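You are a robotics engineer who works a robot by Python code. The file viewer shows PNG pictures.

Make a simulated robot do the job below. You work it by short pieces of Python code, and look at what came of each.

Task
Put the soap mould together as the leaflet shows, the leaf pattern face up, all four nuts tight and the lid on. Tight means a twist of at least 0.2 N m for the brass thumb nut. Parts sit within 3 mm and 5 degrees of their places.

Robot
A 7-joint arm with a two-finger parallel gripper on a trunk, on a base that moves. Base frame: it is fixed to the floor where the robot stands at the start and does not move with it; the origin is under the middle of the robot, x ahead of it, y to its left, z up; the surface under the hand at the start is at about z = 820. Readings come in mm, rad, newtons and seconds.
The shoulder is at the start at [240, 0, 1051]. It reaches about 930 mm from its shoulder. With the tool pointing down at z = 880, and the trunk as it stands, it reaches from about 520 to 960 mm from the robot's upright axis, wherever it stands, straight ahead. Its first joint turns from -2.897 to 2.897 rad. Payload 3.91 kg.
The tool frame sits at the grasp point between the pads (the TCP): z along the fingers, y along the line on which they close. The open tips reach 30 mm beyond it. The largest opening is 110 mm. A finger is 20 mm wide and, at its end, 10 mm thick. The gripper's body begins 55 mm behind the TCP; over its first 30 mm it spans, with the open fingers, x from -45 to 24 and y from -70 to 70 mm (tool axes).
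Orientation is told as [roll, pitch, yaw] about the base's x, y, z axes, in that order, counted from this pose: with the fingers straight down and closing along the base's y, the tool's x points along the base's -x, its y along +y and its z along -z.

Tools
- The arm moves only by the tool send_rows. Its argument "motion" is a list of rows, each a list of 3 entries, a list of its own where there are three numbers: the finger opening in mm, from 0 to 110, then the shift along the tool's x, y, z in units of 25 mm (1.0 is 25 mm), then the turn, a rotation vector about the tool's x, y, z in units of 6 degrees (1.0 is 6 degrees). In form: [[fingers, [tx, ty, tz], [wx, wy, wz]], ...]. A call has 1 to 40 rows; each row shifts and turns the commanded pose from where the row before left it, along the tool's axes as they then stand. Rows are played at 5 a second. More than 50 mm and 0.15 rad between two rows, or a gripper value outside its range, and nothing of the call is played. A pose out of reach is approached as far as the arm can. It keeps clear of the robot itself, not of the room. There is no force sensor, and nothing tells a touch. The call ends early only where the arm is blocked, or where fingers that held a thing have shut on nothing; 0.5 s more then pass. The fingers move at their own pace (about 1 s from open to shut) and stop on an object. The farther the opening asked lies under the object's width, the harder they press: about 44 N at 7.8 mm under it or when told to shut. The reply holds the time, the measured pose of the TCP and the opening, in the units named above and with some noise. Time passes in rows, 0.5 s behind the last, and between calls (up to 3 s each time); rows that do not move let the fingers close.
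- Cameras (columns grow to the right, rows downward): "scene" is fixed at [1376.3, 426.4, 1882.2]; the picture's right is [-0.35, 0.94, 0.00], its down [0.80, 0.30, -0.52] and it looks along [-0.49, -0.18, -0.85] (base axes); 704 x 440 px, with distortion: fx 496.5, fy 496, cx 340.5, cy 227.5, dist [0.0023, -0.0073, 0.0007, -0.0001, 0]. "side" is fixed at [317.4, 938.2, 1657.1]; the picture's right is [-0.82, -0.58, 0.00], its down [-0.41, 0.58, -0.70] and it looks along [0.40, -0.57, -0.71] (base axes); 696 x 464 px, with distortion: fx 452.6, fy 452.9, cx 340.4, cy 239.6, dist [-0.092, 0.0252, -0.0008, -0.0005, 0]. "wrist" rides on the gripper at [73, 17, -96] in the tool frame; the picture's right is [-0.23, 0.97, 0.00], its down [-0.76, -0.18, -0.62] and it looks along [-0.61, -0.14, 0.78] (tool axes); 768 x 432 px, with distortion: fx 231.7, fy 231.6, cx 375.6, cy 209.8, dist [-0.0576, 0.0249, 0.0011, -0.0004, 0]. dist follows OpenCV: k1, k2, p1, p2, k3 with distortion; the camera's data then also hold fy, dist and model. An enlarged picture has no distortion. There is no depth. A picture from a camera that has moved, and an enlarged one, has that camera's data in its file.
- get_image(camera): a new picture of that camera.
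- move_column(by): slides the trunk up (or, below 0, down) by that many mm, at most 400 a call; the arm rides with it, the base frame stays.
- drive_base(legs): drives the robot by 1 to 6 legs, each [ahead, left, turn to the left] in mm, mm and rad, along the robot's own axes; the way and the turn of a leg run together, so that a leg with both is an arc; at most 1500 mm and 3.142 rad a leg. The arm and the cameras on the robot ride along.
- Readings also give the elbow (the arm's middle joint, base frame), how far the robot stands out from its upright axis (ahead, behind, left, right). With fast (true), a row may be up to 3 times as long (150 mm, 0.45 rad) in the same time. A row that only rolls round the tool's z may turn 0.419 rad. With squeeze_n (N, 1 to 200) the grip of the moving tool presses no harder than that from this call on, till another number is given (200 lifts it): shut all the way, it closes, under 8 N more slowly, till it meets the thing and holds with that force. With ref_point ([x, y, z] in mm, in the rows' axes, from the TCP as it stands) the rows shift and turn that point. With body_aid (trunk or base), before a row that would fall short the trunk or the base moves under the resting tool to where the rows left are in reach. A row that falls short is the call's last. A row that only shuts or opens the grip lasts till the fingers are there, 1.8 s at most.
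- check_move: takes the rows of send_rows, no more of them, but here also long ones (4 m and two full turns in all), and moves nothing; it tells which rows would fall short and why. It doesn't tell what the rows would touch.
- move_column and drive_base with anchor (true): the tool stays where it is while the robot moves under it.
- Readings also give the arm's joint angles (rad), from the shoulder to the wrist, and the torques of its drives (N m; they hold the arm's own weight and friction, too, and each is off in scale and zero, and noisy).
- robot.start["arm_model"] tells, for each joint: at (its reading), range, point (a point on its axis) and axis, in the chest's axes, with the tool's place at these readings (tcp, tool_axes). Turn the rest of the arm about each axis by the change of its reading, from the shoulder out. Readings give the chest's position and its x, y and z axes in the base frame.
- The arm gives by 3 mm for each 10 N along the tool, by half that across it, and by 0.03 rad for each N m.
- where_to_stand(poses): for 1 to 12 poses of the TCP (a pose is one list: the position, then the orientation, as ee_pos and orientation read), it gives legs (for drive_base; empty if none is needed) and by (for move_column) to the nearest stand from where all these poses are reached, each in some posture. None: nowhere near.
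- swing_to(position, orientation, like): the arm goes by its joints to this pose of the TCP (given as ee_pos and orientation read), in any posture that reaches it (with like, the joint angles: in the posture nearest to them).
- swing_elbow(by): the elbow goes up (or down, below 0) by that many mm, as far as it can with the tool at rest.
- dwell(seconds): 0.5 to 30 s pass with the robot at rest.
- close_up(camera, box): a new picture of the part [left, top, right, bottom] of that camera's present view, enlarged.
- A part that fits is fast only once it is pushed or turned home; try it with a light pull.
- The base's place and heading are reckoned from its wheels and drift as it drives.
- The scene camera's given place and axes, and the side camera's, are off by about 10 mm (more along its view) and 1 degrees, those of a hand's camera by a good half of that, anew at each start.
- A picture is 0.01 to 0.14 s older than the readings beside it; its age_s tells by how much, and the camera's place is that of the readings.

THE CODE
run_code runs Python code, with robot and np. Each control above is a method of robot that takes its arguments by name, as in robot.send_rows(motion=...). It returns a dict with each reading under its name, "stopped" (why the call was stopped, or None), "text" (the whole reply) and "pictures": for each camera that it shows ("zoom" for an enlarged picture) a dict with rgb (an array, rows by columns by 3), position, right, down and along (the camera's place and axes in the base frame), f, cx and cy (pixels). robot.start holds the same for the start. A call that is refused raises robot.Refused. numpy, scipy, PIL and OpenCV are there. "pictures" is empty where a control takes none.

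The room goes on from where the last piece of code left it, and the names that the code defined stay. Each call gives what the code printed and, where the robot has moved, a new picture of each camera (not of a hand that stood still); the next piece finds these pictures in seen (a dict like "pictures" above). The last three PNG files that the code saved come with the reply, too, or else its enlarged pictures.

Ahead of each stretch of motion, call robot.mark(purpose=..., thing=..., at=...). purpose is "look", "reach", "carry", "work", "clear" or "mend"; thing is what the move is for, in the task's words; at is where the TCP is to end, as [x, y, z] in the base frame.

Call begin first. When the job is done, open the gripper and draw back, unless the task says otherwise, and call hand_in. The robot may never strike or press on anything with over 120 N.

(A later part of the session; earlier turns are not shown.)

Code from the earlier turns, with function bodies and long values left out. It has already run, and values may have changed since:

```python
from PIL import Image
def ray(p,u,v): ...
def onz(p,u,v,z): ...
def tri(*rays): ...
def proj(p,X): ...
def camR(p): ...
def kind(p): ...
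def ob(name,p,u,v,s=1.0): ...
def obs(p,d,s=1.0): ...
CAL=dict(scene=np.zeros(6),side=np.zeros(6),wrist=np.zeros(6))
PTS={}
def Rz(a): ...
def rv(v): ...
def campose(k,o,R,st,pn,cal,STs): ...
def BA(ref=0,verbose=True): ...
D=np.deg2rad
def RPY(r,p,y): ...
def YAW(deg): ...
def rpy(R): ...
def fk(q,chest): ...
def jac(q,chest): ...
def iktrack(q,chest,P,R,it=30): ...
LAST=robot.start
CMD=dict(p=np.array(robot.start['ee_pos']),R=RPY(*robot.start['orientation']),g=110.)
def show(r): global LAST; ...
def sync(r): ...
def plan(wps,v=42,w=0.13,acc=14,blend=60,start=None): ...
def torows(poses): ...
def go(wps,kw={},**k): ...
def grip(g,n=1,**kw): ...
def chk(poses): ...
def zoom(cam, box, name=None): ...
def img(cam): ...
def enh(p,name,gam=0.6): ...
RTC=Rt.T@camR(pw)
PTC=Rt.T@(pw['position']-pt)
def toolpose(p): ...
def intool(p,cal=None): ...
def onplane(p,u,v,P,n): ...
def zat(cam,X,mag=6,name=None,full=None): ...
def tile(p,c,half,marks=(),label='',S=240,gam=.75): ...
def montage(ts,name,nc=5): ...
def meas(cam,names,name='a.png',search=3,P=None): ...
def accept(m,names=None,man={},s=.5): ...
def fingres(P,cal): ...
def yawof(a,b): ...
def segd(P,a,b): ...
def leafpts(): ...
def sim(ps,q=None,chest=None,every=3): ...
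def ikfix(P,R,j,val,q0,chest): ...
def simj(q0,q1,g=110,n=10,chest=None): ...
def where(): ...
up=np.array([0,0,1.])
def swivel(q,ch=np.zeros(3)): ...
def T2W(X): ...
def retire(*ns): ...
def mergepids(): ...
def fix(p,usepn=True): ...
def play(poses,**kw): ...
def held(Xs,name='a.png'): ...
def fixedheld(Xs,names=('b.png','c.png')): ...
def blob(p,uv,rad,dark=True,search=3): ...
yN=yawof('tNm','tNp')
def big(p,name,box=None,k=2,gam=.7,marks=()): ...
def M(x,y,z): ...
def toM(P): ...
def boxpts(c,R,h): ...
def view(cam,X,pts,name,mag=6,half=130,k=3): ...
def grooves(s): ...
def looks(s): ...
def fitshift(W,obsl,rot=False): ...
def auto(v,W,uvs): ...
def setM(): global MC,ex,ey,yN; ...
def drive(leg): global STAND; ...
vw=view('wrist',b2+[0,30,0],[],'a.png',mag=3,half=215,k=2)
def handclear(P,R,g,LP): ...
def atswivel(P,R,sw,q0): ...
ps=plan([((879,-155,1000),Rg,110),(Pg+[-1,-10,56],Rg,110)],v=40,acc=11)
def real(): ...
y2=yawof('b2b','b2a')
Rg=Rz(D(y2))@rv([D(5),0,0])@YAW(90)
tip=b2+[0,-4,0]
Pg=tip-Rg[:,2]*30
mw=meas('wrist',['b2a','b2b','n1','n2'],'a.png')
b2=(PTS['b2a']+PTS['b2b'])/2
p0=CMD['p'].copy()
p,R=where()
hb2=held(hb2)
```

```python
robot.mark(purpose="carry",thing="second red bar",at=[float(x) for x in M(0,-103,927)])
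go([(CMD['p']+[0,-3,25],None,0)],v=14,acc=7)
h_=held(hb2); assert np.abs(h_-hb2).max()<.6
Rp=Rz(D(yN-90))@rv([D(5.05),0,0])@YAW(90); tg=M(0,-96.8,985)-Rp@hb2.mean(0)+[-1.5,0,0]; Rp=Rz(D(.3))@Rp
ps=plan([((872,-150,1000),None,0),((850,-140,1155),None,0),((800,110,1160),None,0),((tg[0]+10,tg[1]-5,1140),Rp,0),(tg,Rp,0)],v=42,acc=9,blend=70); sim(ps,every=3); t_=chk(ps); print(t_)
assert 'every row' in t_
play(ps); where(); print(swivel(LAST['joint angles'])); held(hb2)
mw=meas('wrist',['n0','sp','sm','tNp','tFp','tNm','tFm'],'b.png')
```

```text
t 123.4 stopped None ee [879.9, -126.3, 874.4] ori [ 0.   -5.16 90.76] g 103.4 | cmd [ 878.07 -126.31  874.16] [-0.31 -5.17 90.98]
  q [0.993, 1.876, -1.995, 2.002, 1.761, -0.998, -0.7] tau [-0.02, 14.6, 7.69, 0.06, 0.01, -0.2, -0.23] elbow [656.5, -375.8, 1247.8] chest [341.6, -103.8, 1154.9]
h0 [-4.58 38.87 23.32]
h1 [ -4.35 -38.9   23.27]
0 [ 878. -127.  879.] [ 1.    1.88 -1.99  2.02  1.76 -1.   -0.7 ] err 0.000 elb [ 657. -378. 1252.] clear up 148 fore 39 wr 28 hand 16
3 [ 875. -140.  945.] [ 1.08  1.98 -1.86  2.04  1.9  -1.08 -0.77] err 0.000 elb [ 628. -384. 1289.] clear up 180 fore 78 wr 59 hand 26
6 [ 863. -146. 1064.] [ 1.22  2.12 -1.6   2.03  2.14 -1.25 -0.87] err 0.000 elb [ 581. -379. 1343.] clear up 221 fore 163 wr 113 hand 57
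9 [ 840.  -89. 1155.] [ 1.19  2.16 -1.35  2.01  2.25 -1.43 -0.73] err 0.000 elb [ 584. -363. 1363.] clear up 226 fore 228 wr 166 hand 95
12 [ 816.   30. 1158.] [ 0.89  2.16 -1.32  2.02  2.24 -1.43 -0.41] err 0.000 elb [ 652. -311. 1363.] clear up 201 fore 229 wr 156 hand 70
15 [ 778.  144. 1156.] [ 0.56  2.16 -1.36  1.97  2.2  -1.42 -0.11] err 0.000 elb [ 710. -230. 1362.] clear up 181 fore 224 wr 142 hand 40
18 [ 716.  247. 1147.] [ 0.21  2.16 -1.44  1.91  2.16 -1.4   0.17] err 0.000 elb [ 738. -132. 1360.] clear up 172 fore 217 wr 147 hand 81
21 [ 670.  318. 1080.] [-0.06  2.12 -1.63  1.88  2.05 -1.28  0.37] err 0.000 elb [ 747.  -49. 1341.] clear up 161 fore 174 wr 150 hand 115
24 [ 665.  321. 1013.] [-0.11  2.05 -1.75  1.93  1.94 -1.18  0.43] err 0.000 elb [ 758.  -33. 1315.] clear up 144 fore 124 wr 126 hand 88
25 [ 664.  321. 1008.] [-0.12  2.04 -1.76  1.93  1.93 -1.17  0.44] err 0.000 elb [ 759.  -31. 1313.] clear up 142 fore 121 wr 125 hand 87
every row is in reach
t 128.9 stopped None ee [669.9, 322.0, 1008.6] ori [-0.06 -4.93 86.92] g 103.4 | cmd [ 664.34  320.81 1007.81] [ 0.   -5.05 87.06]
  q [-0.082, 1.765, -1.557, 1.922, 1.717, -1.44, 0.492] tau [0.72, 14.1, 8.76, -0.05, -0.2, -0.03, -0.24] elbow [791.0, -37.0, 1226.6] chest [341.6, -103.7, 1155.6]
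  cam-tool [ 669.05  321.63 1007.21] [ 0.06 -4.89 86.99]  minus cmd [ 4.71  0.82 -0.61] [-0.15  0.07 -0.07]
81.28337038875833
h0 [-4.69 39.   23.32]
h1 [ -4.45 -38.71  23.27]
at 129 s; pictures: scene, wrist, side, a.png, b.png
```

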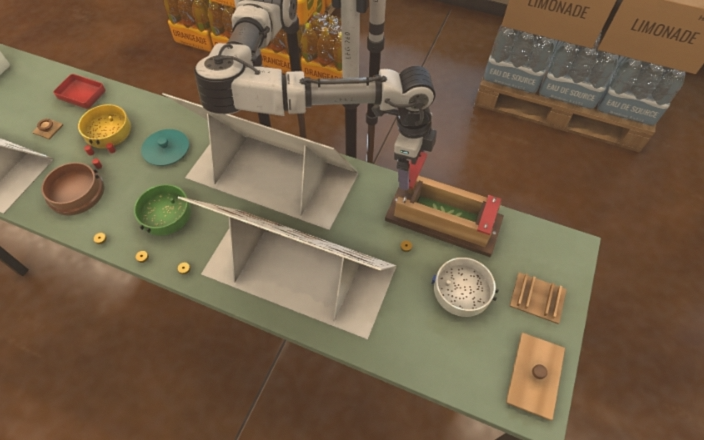

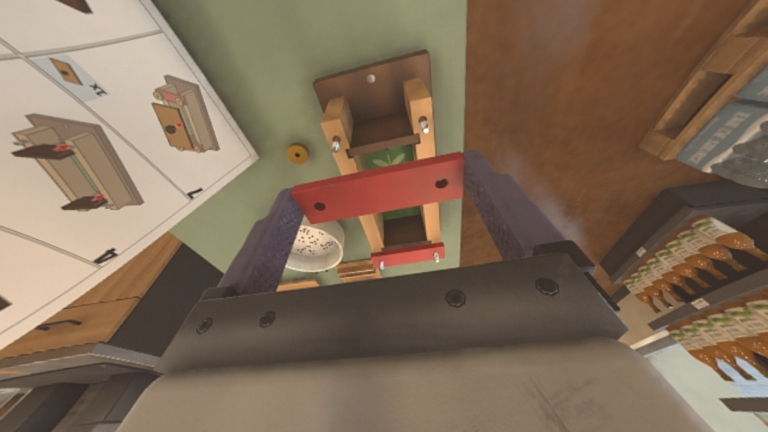

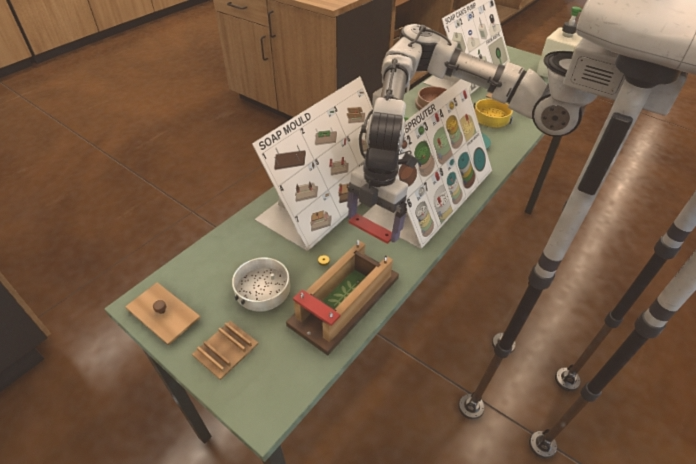

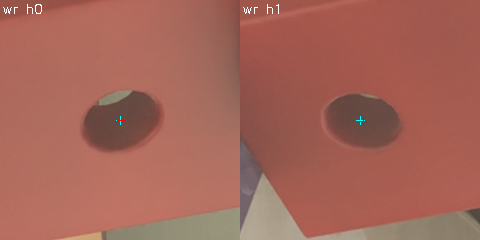

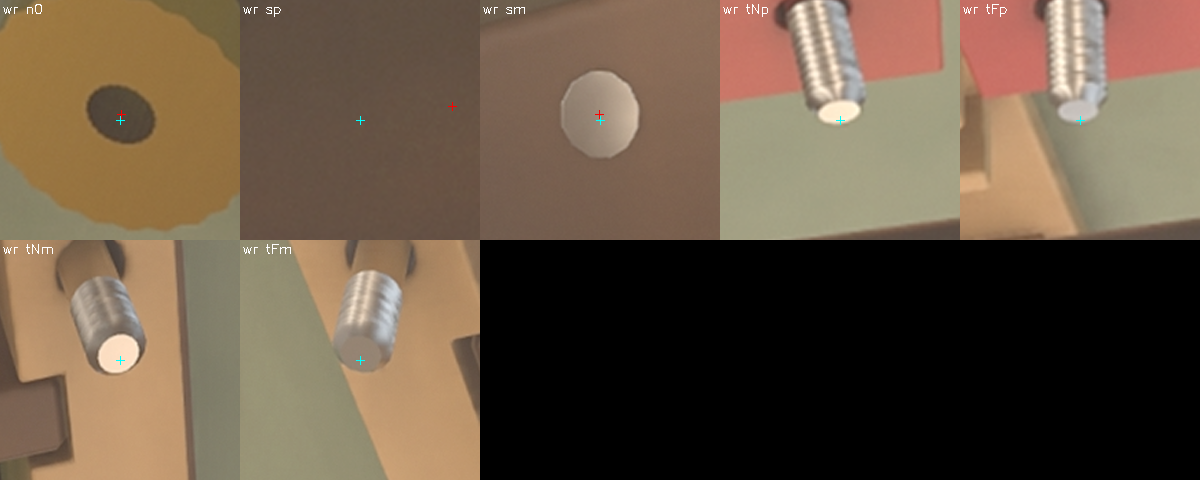

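```python
accept(mw,['n0','sm'],dict(tNp=(839.5,112),tFp=(1078,111),tNm=(118.5,354),tFm=(360,353)))
BA(ref=3,verbose=False); setM(); p,R=real()
CMD['R']=Rz(D(-.32))@CMD['R']; CMD['p']=p.copy()
hb2=held(hb2); W=p+hb2@R.T; T=np.array([PTS['tNm'],PTS['tFm']]); print(W-T)
def yawerr(W,T): a=W[1]-W[0];b=T[1]-T[0]; return np.arctan2(b[1],b[0])-np.arctan2(a[1],a[0])
d=(T-W).mean(0)+up*(6.5+4.5); print(d,np.rad2deg(yawerr(W,T)))
show(robot.swing_elbow(by=60))
go([(CMD['p']+d,Rz(yawerr(W,T))@CMD['R'],0)],v=22,acc=9); where(); print(swivel(LAST['joint angles']))
m1,m2=fixedheld(hb2); print(T); mw=meas('wrist',['n0','sm','tNm','tFm'],'a.png')
```

```text
real [ 669.06  321.78 1007.8 ] [ 0.05 -4.91 86.98]
h0 [-4.73 39.03 23.32]
h1 [ -4.44 -38.69  23.27]
[[ 2.58  0.85 67.46]
 [ 2.33  0.99 67.39]]
[ -2.45  -0.92 -56.43] -0.08880366079390253
t 129.8 stopped None ee [669.9, 321.9, 1009.0] ori [-0.06 -4.93 86.92] g 103.4 | cmd [ 669.06  321.78 1007.8 ] [ 0.   -5.05 86.74]
  q [-0.087, 1.916, -1.665, 1.923, 1.831, -1.292, 0.461] tau [0.8, 13.7, 8.56, -1.31, -0.07, -0.13, -0.31] elbow [775.9, -36.1, 1273.4] chest [341.5, -103.7, 1155.8]
t 131.2 stopped None ee [666.7, 321.2, 953.1] ori [ 0.06 -4.93 86.52] g 103.4 | cmd [666.6  320.86 951.38] [ 0.   -5.05 86.65]
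  q [-0.105, 1.789, -1.719, 1.939, 1.682, -1.279, 0.518] tau [0.05, 14.29, 8.41, -0.5, -0.21, -0.06, -0.26] elbow [785.5, -26.5, 1225.6] chest [341.6, -103.8, 1155.6]
  cam-tool [667.21 321.19 953.15] [ 0.17 -4.74 86.44]  minus cmd [0.6  0.33 1.78] [-0.3   0.19 -0.19]
74.92802732794395
h0 pred [628.59 330.23 930.42] | scene [-0.2   0.03  0.  ] | side [-1.01  1.22  0.  ] | tri [627.89 330.39 929.51] 0.27
h1 pred [706.14 325.14 930.21] | scene [ 1.02 -1.61  0.  ] | side [-1.08  1.42  0.  ] | tri [706.07 323.87 927.93] 0.70
[[627.84 329.68 917.55]
 [705.68 325.17 917.57]]
at 131 s; pictures: scene, wrist, side, b.png, c.png, a.png
```

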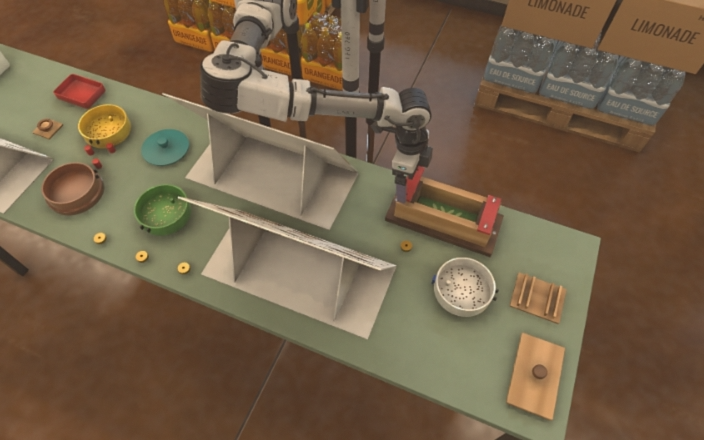

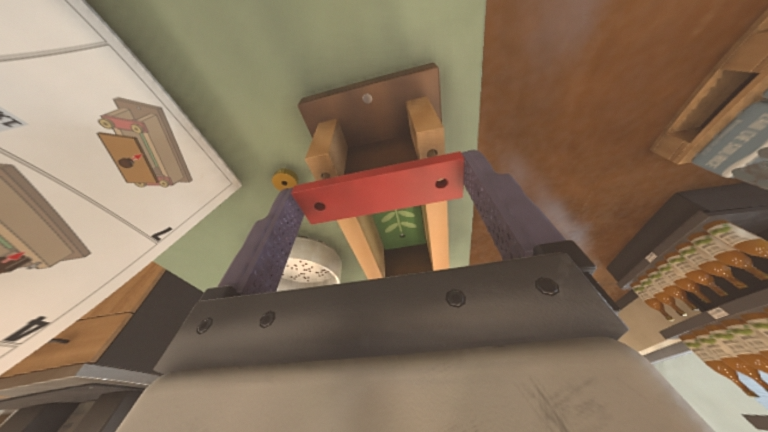

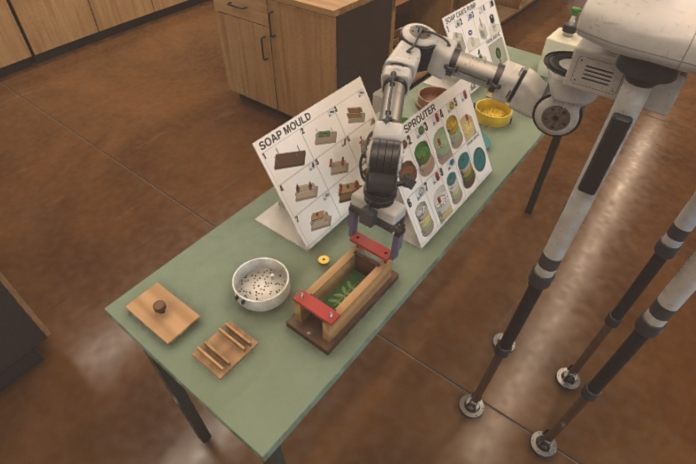

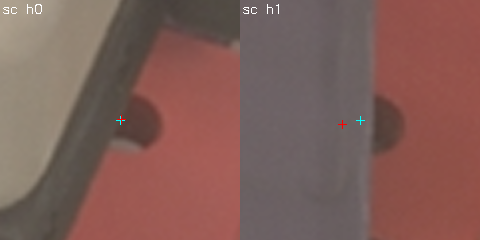

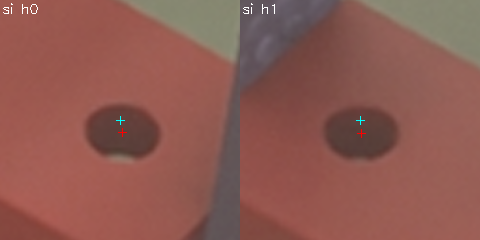

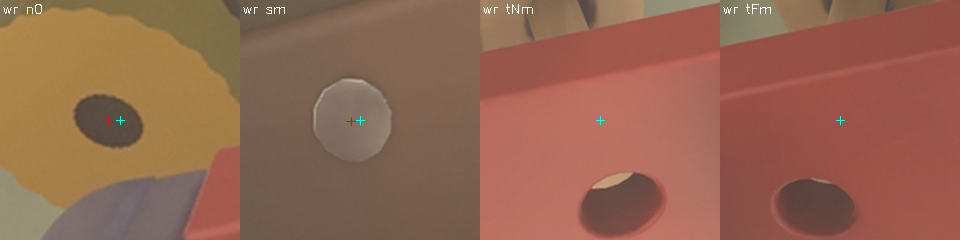

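```python
accept(mw,['n0','sm'])
p0=CMD['p'].copy(); R=Rz(D(.2))@CMD['R']
play([(p0+[.1,-.7,-z],R,0) for z in (2,5,8,11)]); p,_=where()
held(hb2)
assert p[2]-CMD['p'][2]<3
go([(CMD['p']+[0,0,-15.2],None,0)],v=7,acc=6); where()
view('side',M(0,-97,905),[],'b.png',half=170,k=2)
nS=view('side',PTS['n0']-up*6,[PTS['n0'],PTS['n0']-up*13],'c.png',half=60,k=5)
```

```text
t 132.3 stopped None ee [668.0, 320.6, 942.5] ori [ 0.11 -5.16 86.92] g 103.4 | cmd [666.7  320.16 940.38] [ 0.   -5.05 86.85]
  q [-0.101, 1.782, -1.742, 1.948, 1.665, -1.257, 0.517] tau [0.48, 14.5, 7.12, 0.96, 0.24, -0.68, -0.34] elbow [786.7, -32.3, 1226.2] chest [339.9, -103.4, 1155.5]
  cam-tool [668.17 318.37 943.26] [ 0.14 -5.16 86.75]  minus cmd [ 1.47 -1.79  2.89] [ 0.12  0.13 -0.09]
h0 [-4.57 38.86 23.32]
h1 [ -4.43 -38.69  23.27]
t 133.3 stopped None ee [666.5, 318.7, 928.3] ori [ 0.   -5.04 86.97] g 103.4 | cmd [666.7  320.16 925.18] [-0.   -5.05 86.85]
  q [-0.11, 1.761, -1.766, 1.944, 1.634, -1.246, 0.524] tau [0.04, 13.17, 6.48, 0.28, -0.26, 0.02, -0.33] elbow [788.7, -27.6, 1216.6] chest [339.7, -103.9, 1155.6]
  cam-tool [667.14 319.5  928.76] [-0.13 -4.97 86.93]  minus cmd [ 0.44 -0.66  3.59] [-0.09 -0.12  0.07]
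at 133 s; pictures: scene, wrist, side, a.png, b.png, c.png
```

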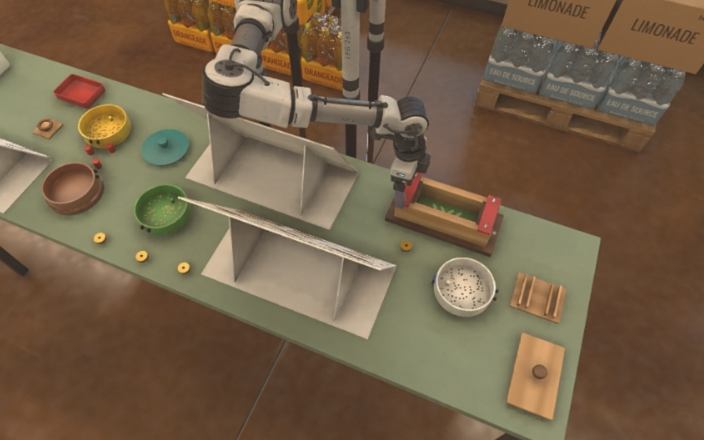

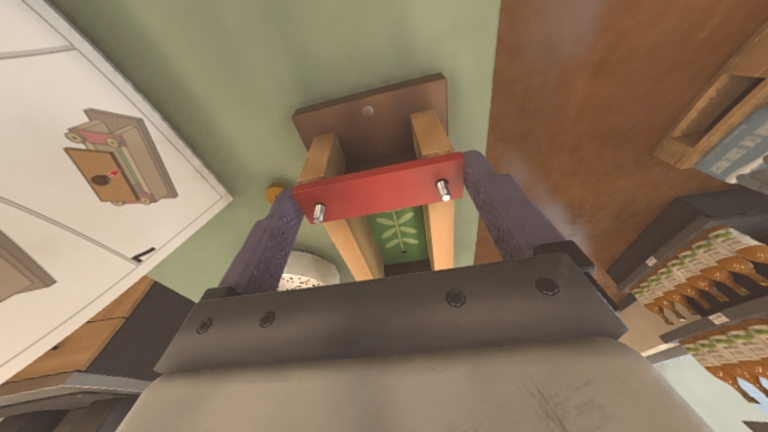

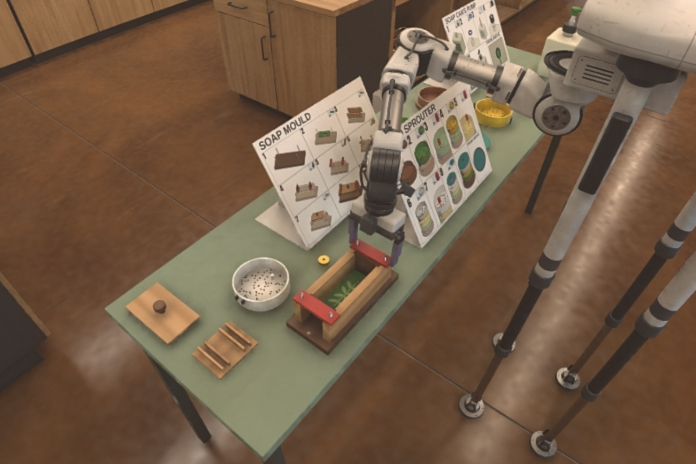

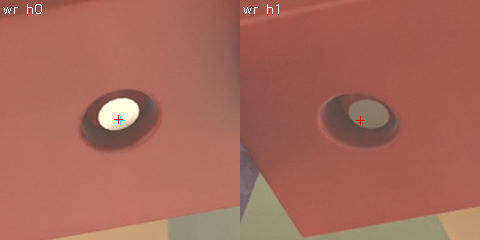

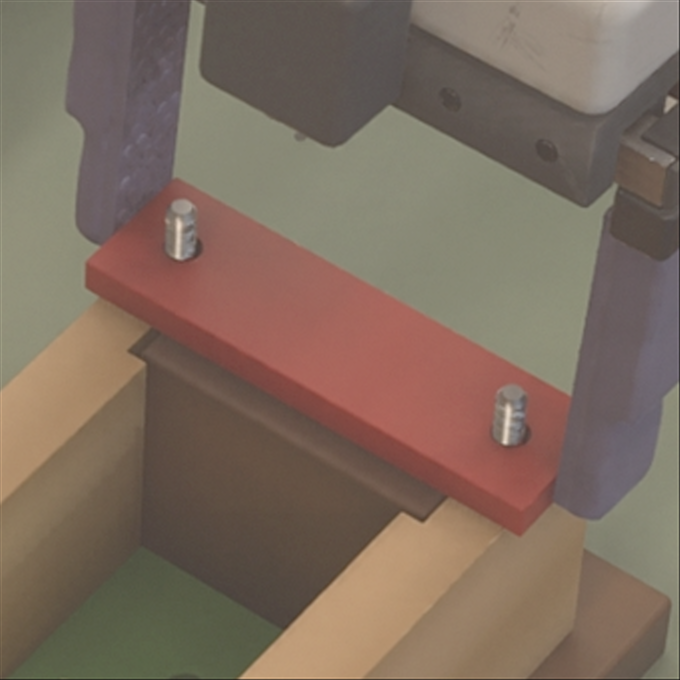

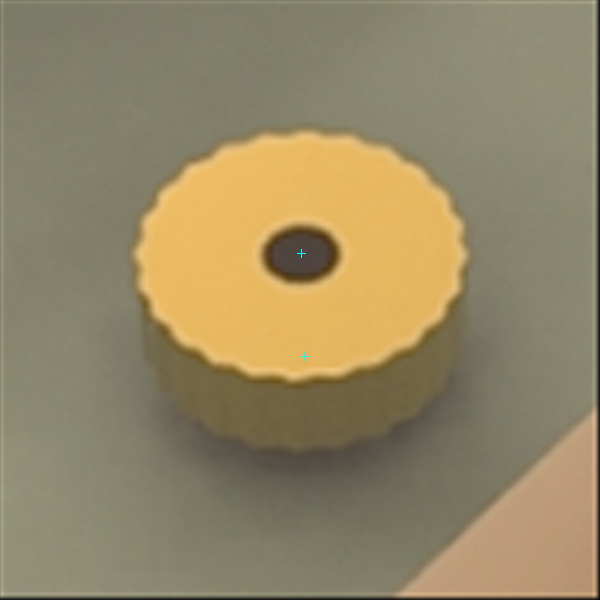

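```python
robot.mark(purpose="clear",thing="second red bar",at=[667,317,975])
play([(CMD['p']+[.4,0,2.5],CMD['R'],110)]*2)
n0=PTS['n0'].copy(); print(n0)
robot.mark(purpose="reach",thing="brass thumb nut",at=[float(n0[0]),float(n0[1]),852.5])
ps=plan([((667,317,985),CMD['R'],110),((n0[0]-1,n0[1],985),YAW(160),46),((n0[0]-1,n0[1],950),YAW(175),44)],v=40,w=.145,blend=25); sim(ps,every=3)
play(ps); where(); print(swivel(LAST['joint angles']))
ch=np.array(LAST['chest position']); q=np.array(LAST['joint angles'])
for sw in (75,65,55,45):
    P=np.array([n0[0],n0[1],852.5]); qq=atswivel(P,YAW(175),sw,q); print(round(swivel(qq)),end=' '); sim([(P,YAW(175),44)],qq)
mw=meas('wrist',['n0','sm','sp','tNm','tFm','tNp','tFp'],'a.png')
```

```text
t 134.0 stopped None ee [666.7, 319.7, 928.6] ori [ 0.   -5.04 86.97] g 110.1 | cmd [667.1  320.16 927.68] [-0.   -5.05 86.85]
  q [-0.106, 1.761, -1.765, 1.948, 1.634, -1.244, 0.524] tau [0.26, 14.49, 8.37, 0.14, -0.13, -0.14, -0.24] elbow [791.4, -28.1, 1216.9] chest [339.8, -103.7, 1155.4]
[781.68 358.23 833.66]
0 [667. 320. 936.] [-0.11  1.77 -1.75  1.94  1.65 -1.26  0.52] err 0.000 elb [ 788.  -29. 1220.] clear up 70 fore 44 wr 104 hand 54
3 [685. 324. 985.] [-0.09  1.81 -1.66  1.88  1.76 -1.35  0.23] err 0.000 elb [ 786.  -36. 1237.] clear up 83 fore 74 wr 113 hand 54
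6 [722. 337. 985.] [-0.12  1.77 -1.65  1.73  1.77 -1.42 -0.3 ] err 0.000 elb [ 787.  -26. 1223.] clear up 72 fore 67 wr 120 hand 54
9 [759. 350. 985.] [-0.16  1.74 -1.65  1.58  1.75 -1.48 -0.82] err 0.000 elb [ 785.  -12. 1213.] clear up 65 fore 65 wr 134 hand 97
12 [781. 358. 964.] [-0.19  1.7  -1.67  1.5   1.7  -1.48 -1.27] err 0.000 elb [ 785.   -2. 1197.] clear up 51 fore 49 wr 133 hand 71
14 [781. 358. 950.] [-0.19  1.67 -1.68  1.5   1.68 -1.47 -1.37] err 0.000 elb [ 785.   -2. 1189.] clear up 44 fore 39 wr 126 hand 63
t 137.5 stopped None ee [779.7, 357.9, 951.5] ori [  0.17  -0.23 174.81] g 42.9 | cmd [780.68 358.23 950.  ] [  0.   0. 175.]
  q [-0.182, 1.67, -1.677, 1.508, 1.682, -1.473, -1.367] tau [0.39, 17.92, 8.6, 0.71, -0.14, -0.18, -0.23] elbow [789.4, -5.0, 1184.9] chest [340.7, -103.3, 1156.4]
  cam-tool [779.4  358.54 949.37] [  0.13  -0.27 174.75]  minus cmd [-1.27  0.31 -0.63] [-0.11  0.28 -0.25]
81.68210769650999
75 0 [782. 358. 852.] [-0.23  1.62 -1.88  1.47  1.65 -1.27 -1.38] err 0.000 elb [ 784.   12. 1162.] clear up 21 fore -13 wr 76 hand 13
66 0 [782. 358. 852.] [-0.27  1.71 -2.    1.47  1.77 -1.17 -1.39] err 0.000 elb [ 778.   23. 1193.] clear up 49 fore -1 wr 76 hand 13
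55 0 [782. 358. 852.] [-0.33  1.83 -2.16  1.47  1.94 -1.04 -1.43] err 0.000 elb [ 765.   40. 1229.] clear up 81 fore 16 wr 76 hand 13
44 0 [782. 358. 852.] [-0.41  1.92 -2.32  1.47  2.11 -0.93 -1.5 ] err 0.000 elb [ 747.   60. 1259.] clear up 109 fore 32 wr 76 hand 13
at 138 s; pictures: scene, wrist, side, a.png
```

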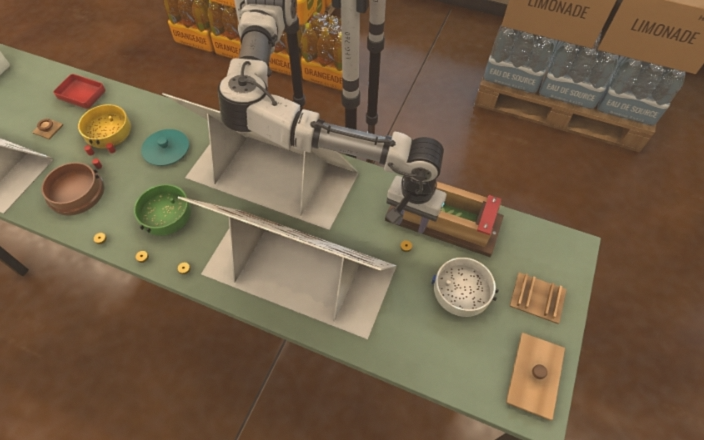

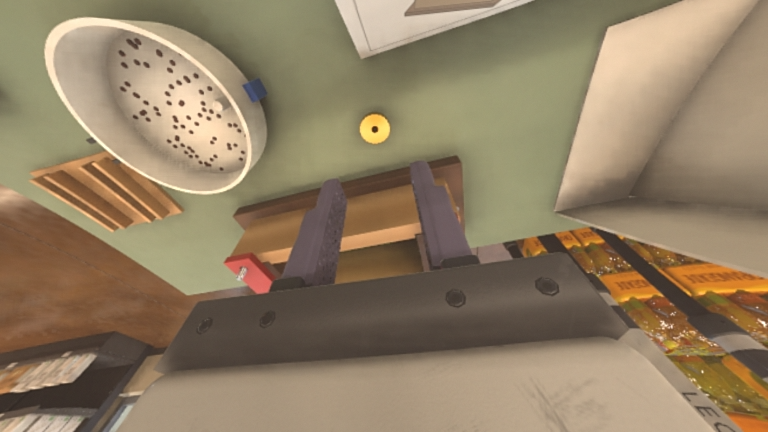

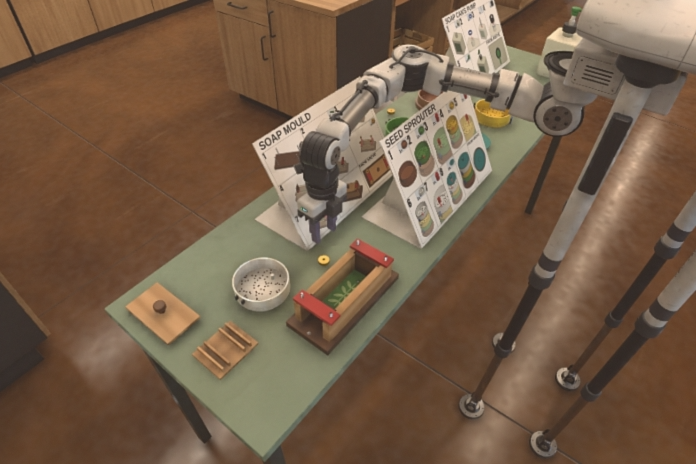

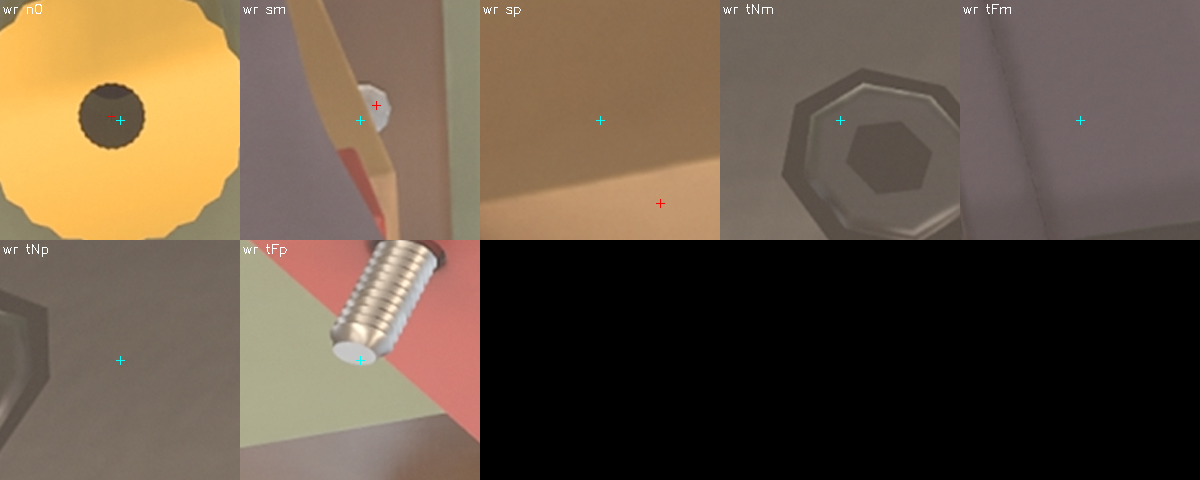

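```python
accept(mw,['n0'],dict(tFp=(354,353))); BA(ref=3,verbose=False); setM(); p,R=real(); n0=PTS['n0'].copy()
show(robot.swing_elbow(by=125)); print(swivel(LAST['joint angles']))
d=n0-p; 
go([((CMD['p'][0]+d[0],CMD['p'][1]+d[1],876),YAW(205),44)],v=30,w=.145,acc=14); where(); print(swivel(LAST['joint angles'])); sim([(CMD['p'],CMD['R'],44)])
def nutoff(n,name='a.png'):
    m=meas('wrist',[n],name); p,R=toolpose(m[n]['p']); X=onz(fix(m[n]['p'],False),*m[n]['uv'],833.6); c=p+R[:,2]*(p[2]-830); print('  nut minus axis',(X-c)[:2]); return np.r_[(X-c)[:2],0]
d=nutoff('n0')
```

```text
real [779.37 357.98 949.95] [  0.14  -0.29 174.75]
t 139.0 stopped None ee [779.8, 358.2, 951.2] ori [  0.17  -0.23 175.21] g 42.9 | cmd [780.68 358.23 950.  ] [  0.   0. 175.]
  q [-0.351, 2.082, -2.215, 1.506, 2.22, -1.059, -1.546] tau [0.75, 17.31, 6.13, -3.66, -0.23, -0.27, -0.26] elbow [737.5, 34.9, 1314.6] chest [340.9, -103.3, 1156.4]
44.22092377809313
t 140.6 stopped None ee [784.8, 358.3, 876.5] ori [  -0.11   -0.17 -155.04] g 42.9 | cmd [783.29 358.65 876.  ] [   0.    0. -155.]
  q [-0.283, 1.824, -2.07, 1.48, 1.906, -1.115, -1.951] tau [0.25, 17.99, 7.05, -1.41, -0.18, -0.19, -0.24] elbow [771.0, 26.8, 1229.4] chest [340.7, -103.4, 1156.2]
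  cam-tool [782.69 357.72 876.47] [  -0.22   -0.1  -155.02]  minus cmd [-0.6  -0.93  0.47] [ 0.15  0.19 -0.02]
58.98186160848689
0 [783. 359. 876.] [-0.3   1.82 -2.07  1.48  1.9  -1.11 -1.95] err 0.000 elb [ 769.   29. 1229.] clear up 80 fore 25 wr 87 hand 25
  nut minus axis [-1.28  0.97]
at 141 s; pictures: scene, wrist, side, a.png
```

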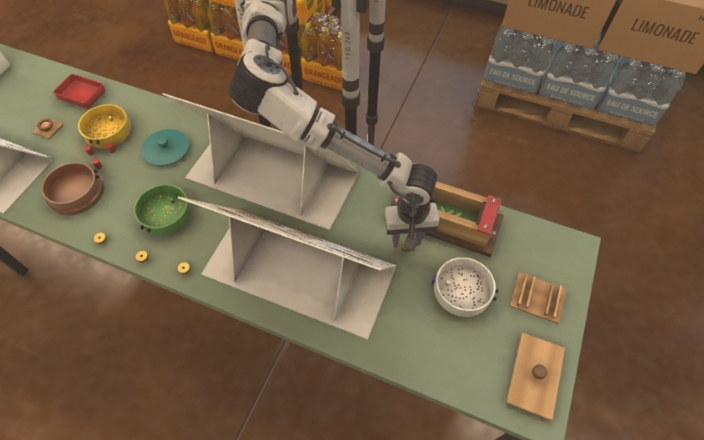

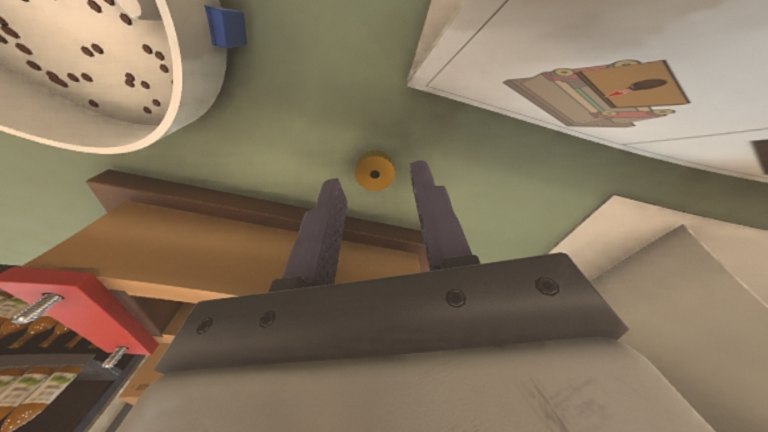

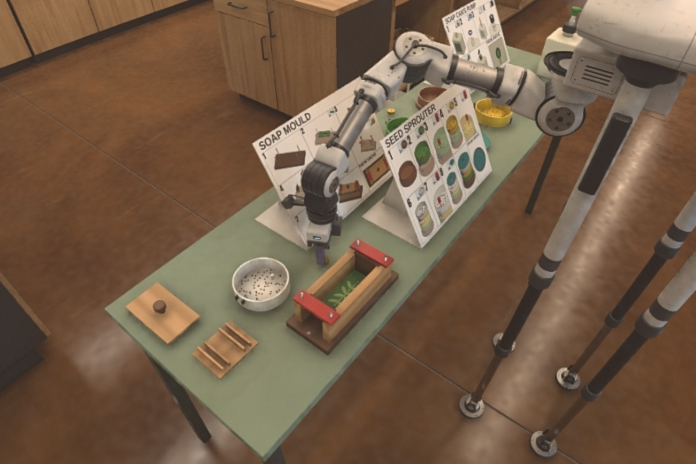

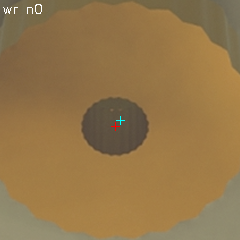

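```python
go([(CMD['p']+d*.9-up*23.2,None,44)],v=14,acc=10); where(); sim([(CMD['p'],CMD['R'],44)]); nutoff('n0')
grip(0,squeeze_n=18); p,R=where()
hn=held([(0,0,p[2]-833.9)])
assert LAST['gripper_width']>24
T=PTS['tFm'].copy()
robot.mark(purpose="carry",thing="brass thumb nut",at=[float(T[0]),float(T[1]),945.])
ps=plan([((CMD['p'][0]-4,CMD['p'][1],990),YAW(240),0),((T[0],T[1],990),YAW(265),0)],v=34,w=.145,acc=10,blend=30); sim(ps); play(ps); where(); print(swivel(LAST['joint angles']))
hn=held(hn)
mw=meas('wrist',['sm','tNm','tFm'],'b.png')
```

```text
t 141.7 stopped None ee [783.1, 359.2, 851.9] ori [  -0.11   -0.17 -155.1 ] g 42.9 | cmd [782.14 359.52 852.8 ] [   0.    0. -155.]
  q [-0.305, 1.794, -2.105, 1.459, 1.892, -1.082, -1.946] tau [0.74, 17.94, 7.33, -1.33, -0.19, -0.18, -0.29] elbow [772.1, 33.5, 1219.5] chest [340.7, -103.3, 1156.2]
  cam-tool [781.13 359.54 853.3 ] [  -0.17   -0.06 -155.3 ]  minus cmd [-1.01  0.01  0.5 ] [ 0.13  0.13 -0.3 ]
0 [782. 360. 853.] [-0.31  1.79 -2.11  1.46  1.89 -1.08 -1.94] err 0.000 elb [ 769.   35. 1218.] clear up 71 fore 11 wr 76 hand 19
  nut minus axis [ 0.02 -0.9 ]
t 143.1 stopped None ee [783.2, 359.2, 851.8] ori [  -0.11   -0.17 -155.1 ] g 26.3 | cmd [782.14 359.52 852.8 ] [   0.    0. -155.]
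  q [-0.305, 1.794, -2.105, 1.459, 1.892, -1.082, -1.946] tau [0.42, 17.97, 7.04, -1.34, -0.13, -0.17, -0.29] elbow [767.7, 31.6, 1215.8] chest [340.7, -103.3, 1156.2]
  cam-tool [781.24 359.55 853.29] [  -0.17   -0.05 -155.3 ]  minus cmd [-0.9   0.03  0.49] [ 0.14  0.12 -0.3 ]
h0 [-0.38  0.06 19.39]
0 [782. 360. 858.] [-0.31  1.8  -2.1   1.47  1.89 -1.09 -1.97] err 0.000 elb [ 769.   34. 1221.] clear up 73 fore 14 wr 79 hand 23
3 [780. 360. 925.] [-0.27  1.88 -2.    1.5   1.94 -1.19 -2.27] err 0.000 elb [ 767.   19. 1253.] clear up 99 fore 56 wr 114 hand 62
6 [759. 351. 990.] [-0.21  1.96 -1.87  1.58  1.97 -1.29 -2.63] err 0.000 elb [ 763.   -0. 1283.] clear up 122 fore 99 wr 136 hand 106
9 [710. 327. 990.] [-0.16  1.98 -1.82  1.78  1.94 -1.26 -2.78] err 0.000 elb [ 765.  -17. 1292.] clear up 128 fore 99 wr 119 hand 108
10 [706. 325. 990.] [-0.16  1.98 -1.82  1.79  1.94 -1.26 -2.79] err 0.000 elb [ 765.  -18. 1293.] clear up 129 fore 99 wr 118 hand 107
t 145.7 stopped None ee [708.0, 324.7, 992.1] ori [ -0.23   0.   -94.94] g 25.7 | cmd [705.97 325.37 990.  ] [  0.   0. -95.]
  q [-0.115, 1.826, -1.676, 1.787, 1.805, -1.415, -2.749] tau [0.7, 14.81, 8.71, -1.02, -0.06, -0.24, -0.27] elbow [784.1, -23.2, 1243.1] chest [340.8, -103.3, 1156.7]
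  cam-tool [704.94 325.57 991.3 ] [ -0.33   0.05 -94.92]  minus cmd [-1.03  0.19  1.3 ] [0.08 0.32 0.08]
74.86017016504256
h0 [-0.38  0.08 19.39]
at 146 s; pictures: scene, wrist, side, a.png, b.png
```

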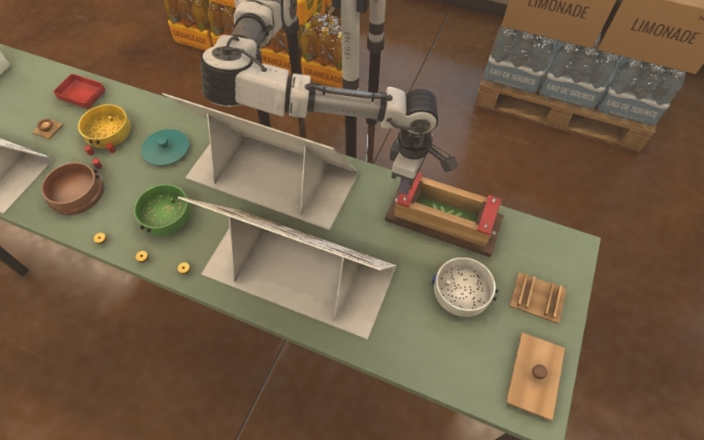

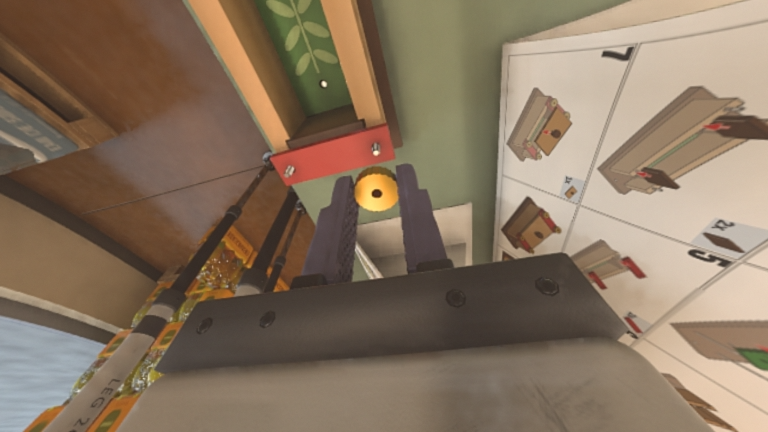

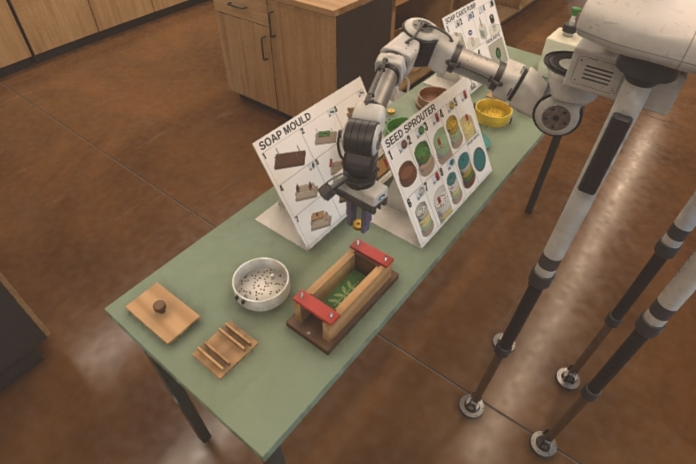

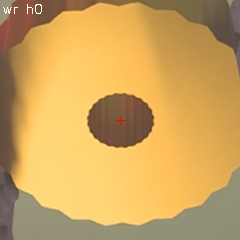

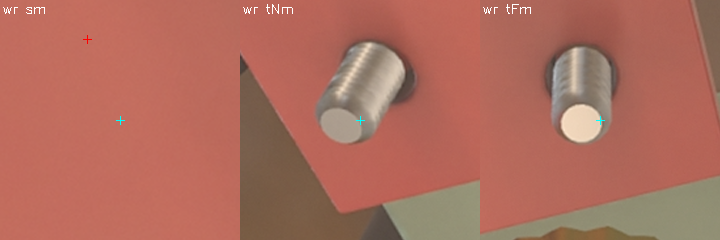

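```python
accept(mw,[],dict(tNm=(341,126),tFm=(581,123.5)))
KK=0
def nutobs(cams=('side',)):
    global KK
    KK+=1; n='nh%d'%KK; HP={n:T2W(hn)[0]}; ts=[]
    for c in ('wrist',)+tuple(cams):
        m=meas(c,[n],'x.png',P=HP); ts.append(np.array(Image.open('x.png')))
        if m[n]['uv'] is not None and np.linalg.norm(m[n]['uv']-m[n]['c'])<m[n]['half']*.3: accept(m)
    montage(ts,'c.png'); import os; os.remove('x.png'); PTS[n]=HP[n]; return n
n=nutobs(); BA(ref=3,verbose=False); setM(); p,R=real(); T=PTS['tFm']; print(PTS[n],p+R@hn[0],T)
nb=p+R@(hn[0]+[0,0,13]); d=T+up*3.5-nb; print(d)
go([(CMD['p']+d,rv(D(np.array([0,-.25,0])))@CMD['R'],0)],v=18,acc=9); where()
mw=meas('wrist',['tNm','pm'],'b.png'); n=nutobs()
```

```text
real [706.34 325.35 991.09] [ -0.25   0.07 -94.93]
[706.22 324.61 971.17] [706.3 325.  971.7] [705.63 325.45 917.44]
[ -0.62   0.43 -37.76]
t 146.9 stopped None ee [706.0, 325.5, 953.5] ori [  0.17   0.11 -95.05] g 25.7 | cmd [705.35 325.81 952.24] [  0.25   0.02 -95.  ]
  q [-0.126, 1.78, -1.735, 1.801, 1.738, -1.365, -2.726] tau [0.85, 15.91, 8.83, 0.01, -0.1, -0.15, -0.31] elbow [789.0, -18.9, 1223.8] chest [340.6, -103.2, 1156.5]
  cam-tool [704.95 324.39 952.12] [  0.1    0.33 -95.21]  minus cmd [-0.4  -1.42 -0.13] [ 0.32  0.12 -0.21]
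at 147 s; pictures: scene, wrist, side, b.png, c.png
```

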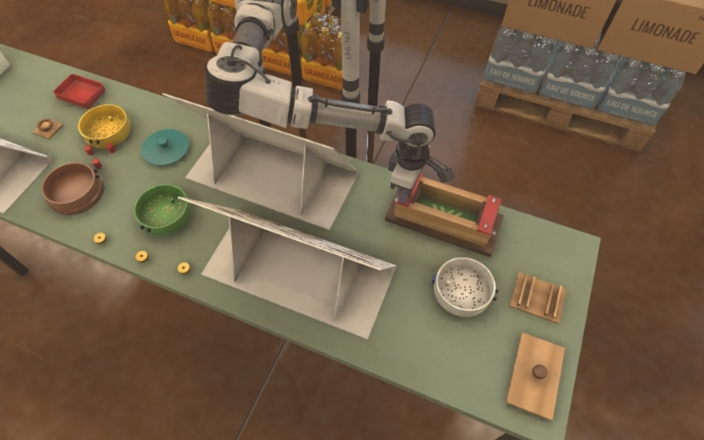

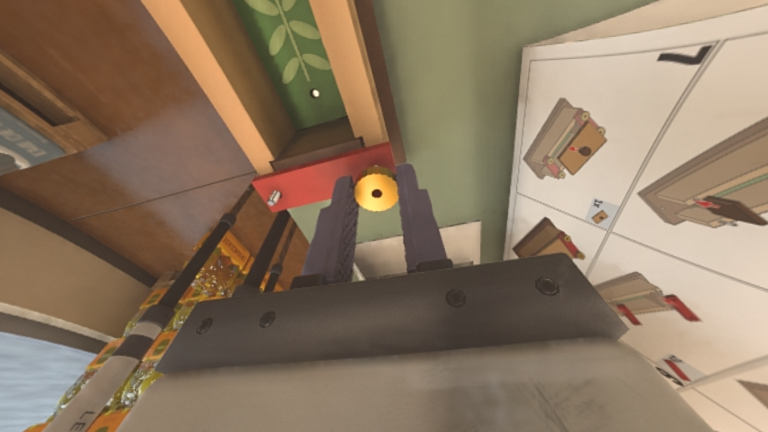

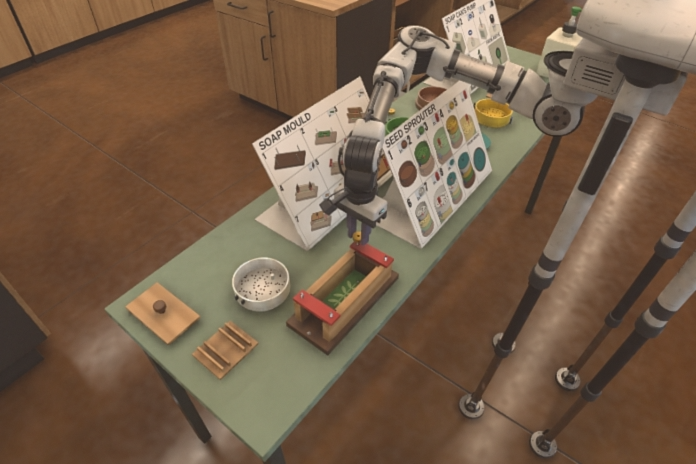

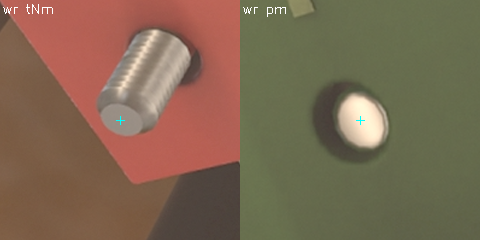

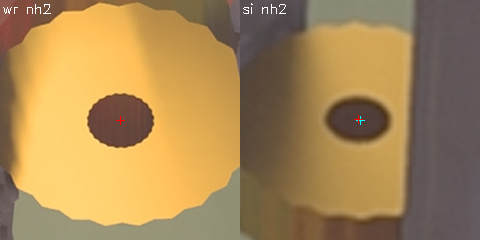

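```python
accept(mw,[],dict(tNm=(122,120),pm=(361,120.5)))
BA(ref=3,verbose=False); setM(); p,R=real(); T=PTS['tFm']; print(PTS[n],p+R@hn[0],T)
nb=(PTS[n]+p+R@hn[0])/2+R[:,2]*13; d=T-nb; print(d); gap=-d[2]; d[2]=0
p0=CMD['p'].copy(); R=CMD['R']
play([(p0+d*.9-up*z,R,0) for z in (0.3,gap-.5,gap+1.5,gap+4)]); p,R=where()
print('nut bottom',p+R@(hn[0]+[0,0,13])); held(hn); view('side',T,[T],'b.png',half=80,k=4);
```

```text
real [704.87 324.47 952.14] [  0.09   0.33 -95.21]
[705.07 324.48 933.2 ] [704.96 324.2  932.75] [705.65 325.42 917.46]
[ 0.6   1.01 -2.52]
t 148.0 stopped None ee [706.1, 325.0, 947.3] ori [  0.17   0.06 -95.05] g 25.7 | cmd [705.89 326.71 945.73] [  0.25   0.02 -95.  ]
  q [-0.131, 1.77, -1.742, 1.794, 1.728, -1.361, -2.728] tau [0.57, 15.39, 8.57, 0.1, -0.22, -0.09, -0.22] elbow [788.0, -21.3, 1220.4] chest [340.7, -103.2, 1156.5]
  cam-tool [705.59 326.74 945.89] [  0.08   0.28 -95.05]  minus cmd [-0.3   0.03  0.16] [ 0.27  0.15 -0.05]
nut bottom [705.69 326.51 913.5 ]
h0 [-0.4   0.09 19.39]
at 148 s; pictures: scene, wrist, side, a.png, b.png
```

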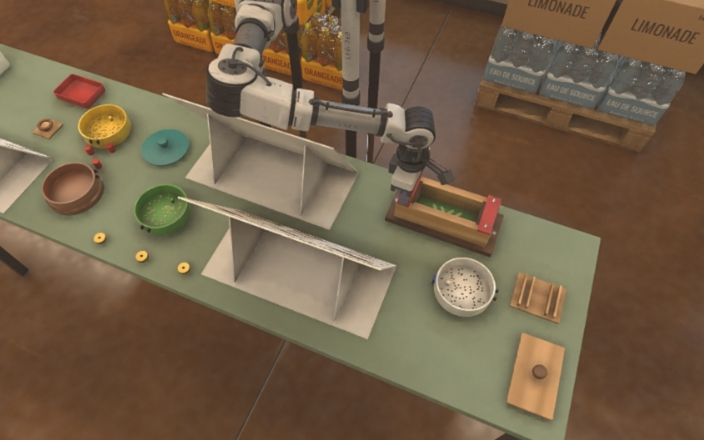

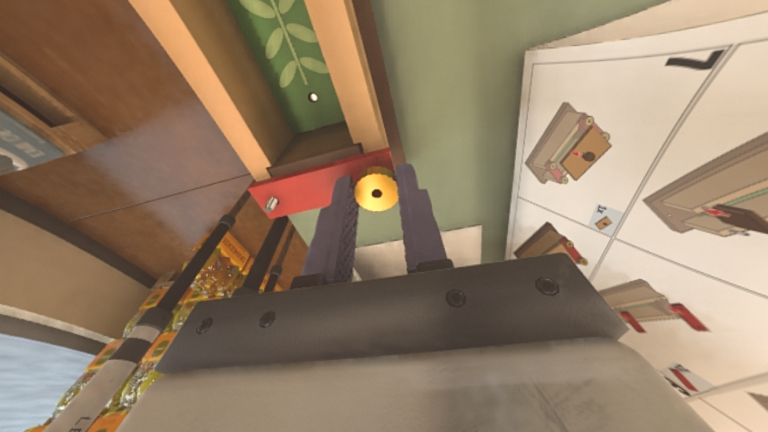

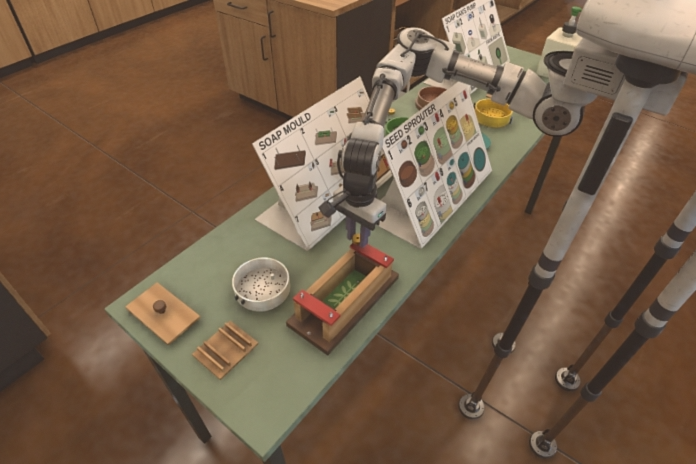

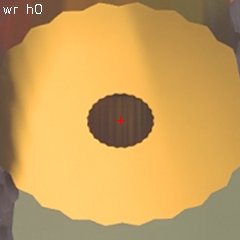

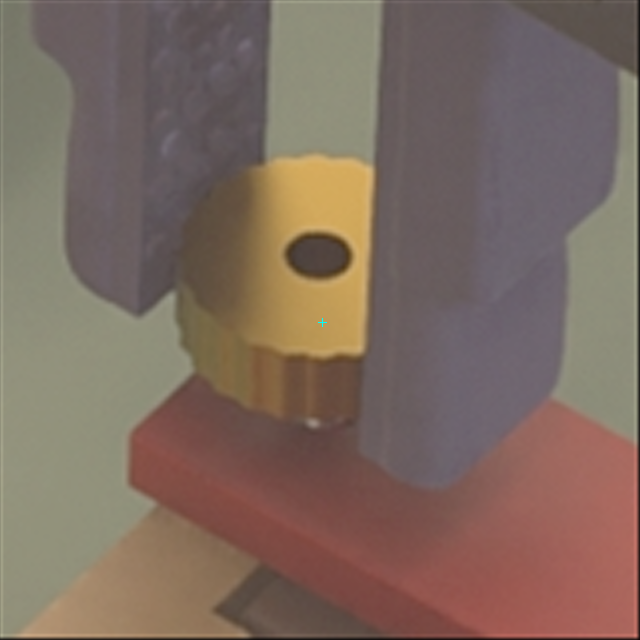

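```python
p0=CMD['p'].copy(); R=CMD['R']
play([(p0+[0,-.3,-z],R,0) for z in (2.5,5)]); p,R=where()
print('nut bottom',p+R@(hn[0]+[0,0,13])); held(hn);
```

```text
t 148.7 stopped None ee [706.1, 325.7, 943.5] ori [  0.06   0.06 -94.94] g 25.7 | cmd [705.89 326.41 940.73] [  0.25   0.02 -95.  ]
  q [-0.131, 1.765, -1.745, 1.794, 1.723, -1.358, -2.726] tau [0.59, 14.35, 7.73, 0.22, -0.36, -0.04, -0.21] elbow [786.8, -18.8, 1221.7] chest [340.6, -103.4, 1156.6]
  cam-tool [705.02 326.07 943.09] [  0.06   0.21 -94.92]  minus cmd [-0.88 -0.34  2.36] [0.2  0.17 0.08]
nut bottom [705.11 325.8  910.7 ]
h0 [-0.26  0.13 19.39]
at 149 s; pictures: scene, wrist, side, a.png
```

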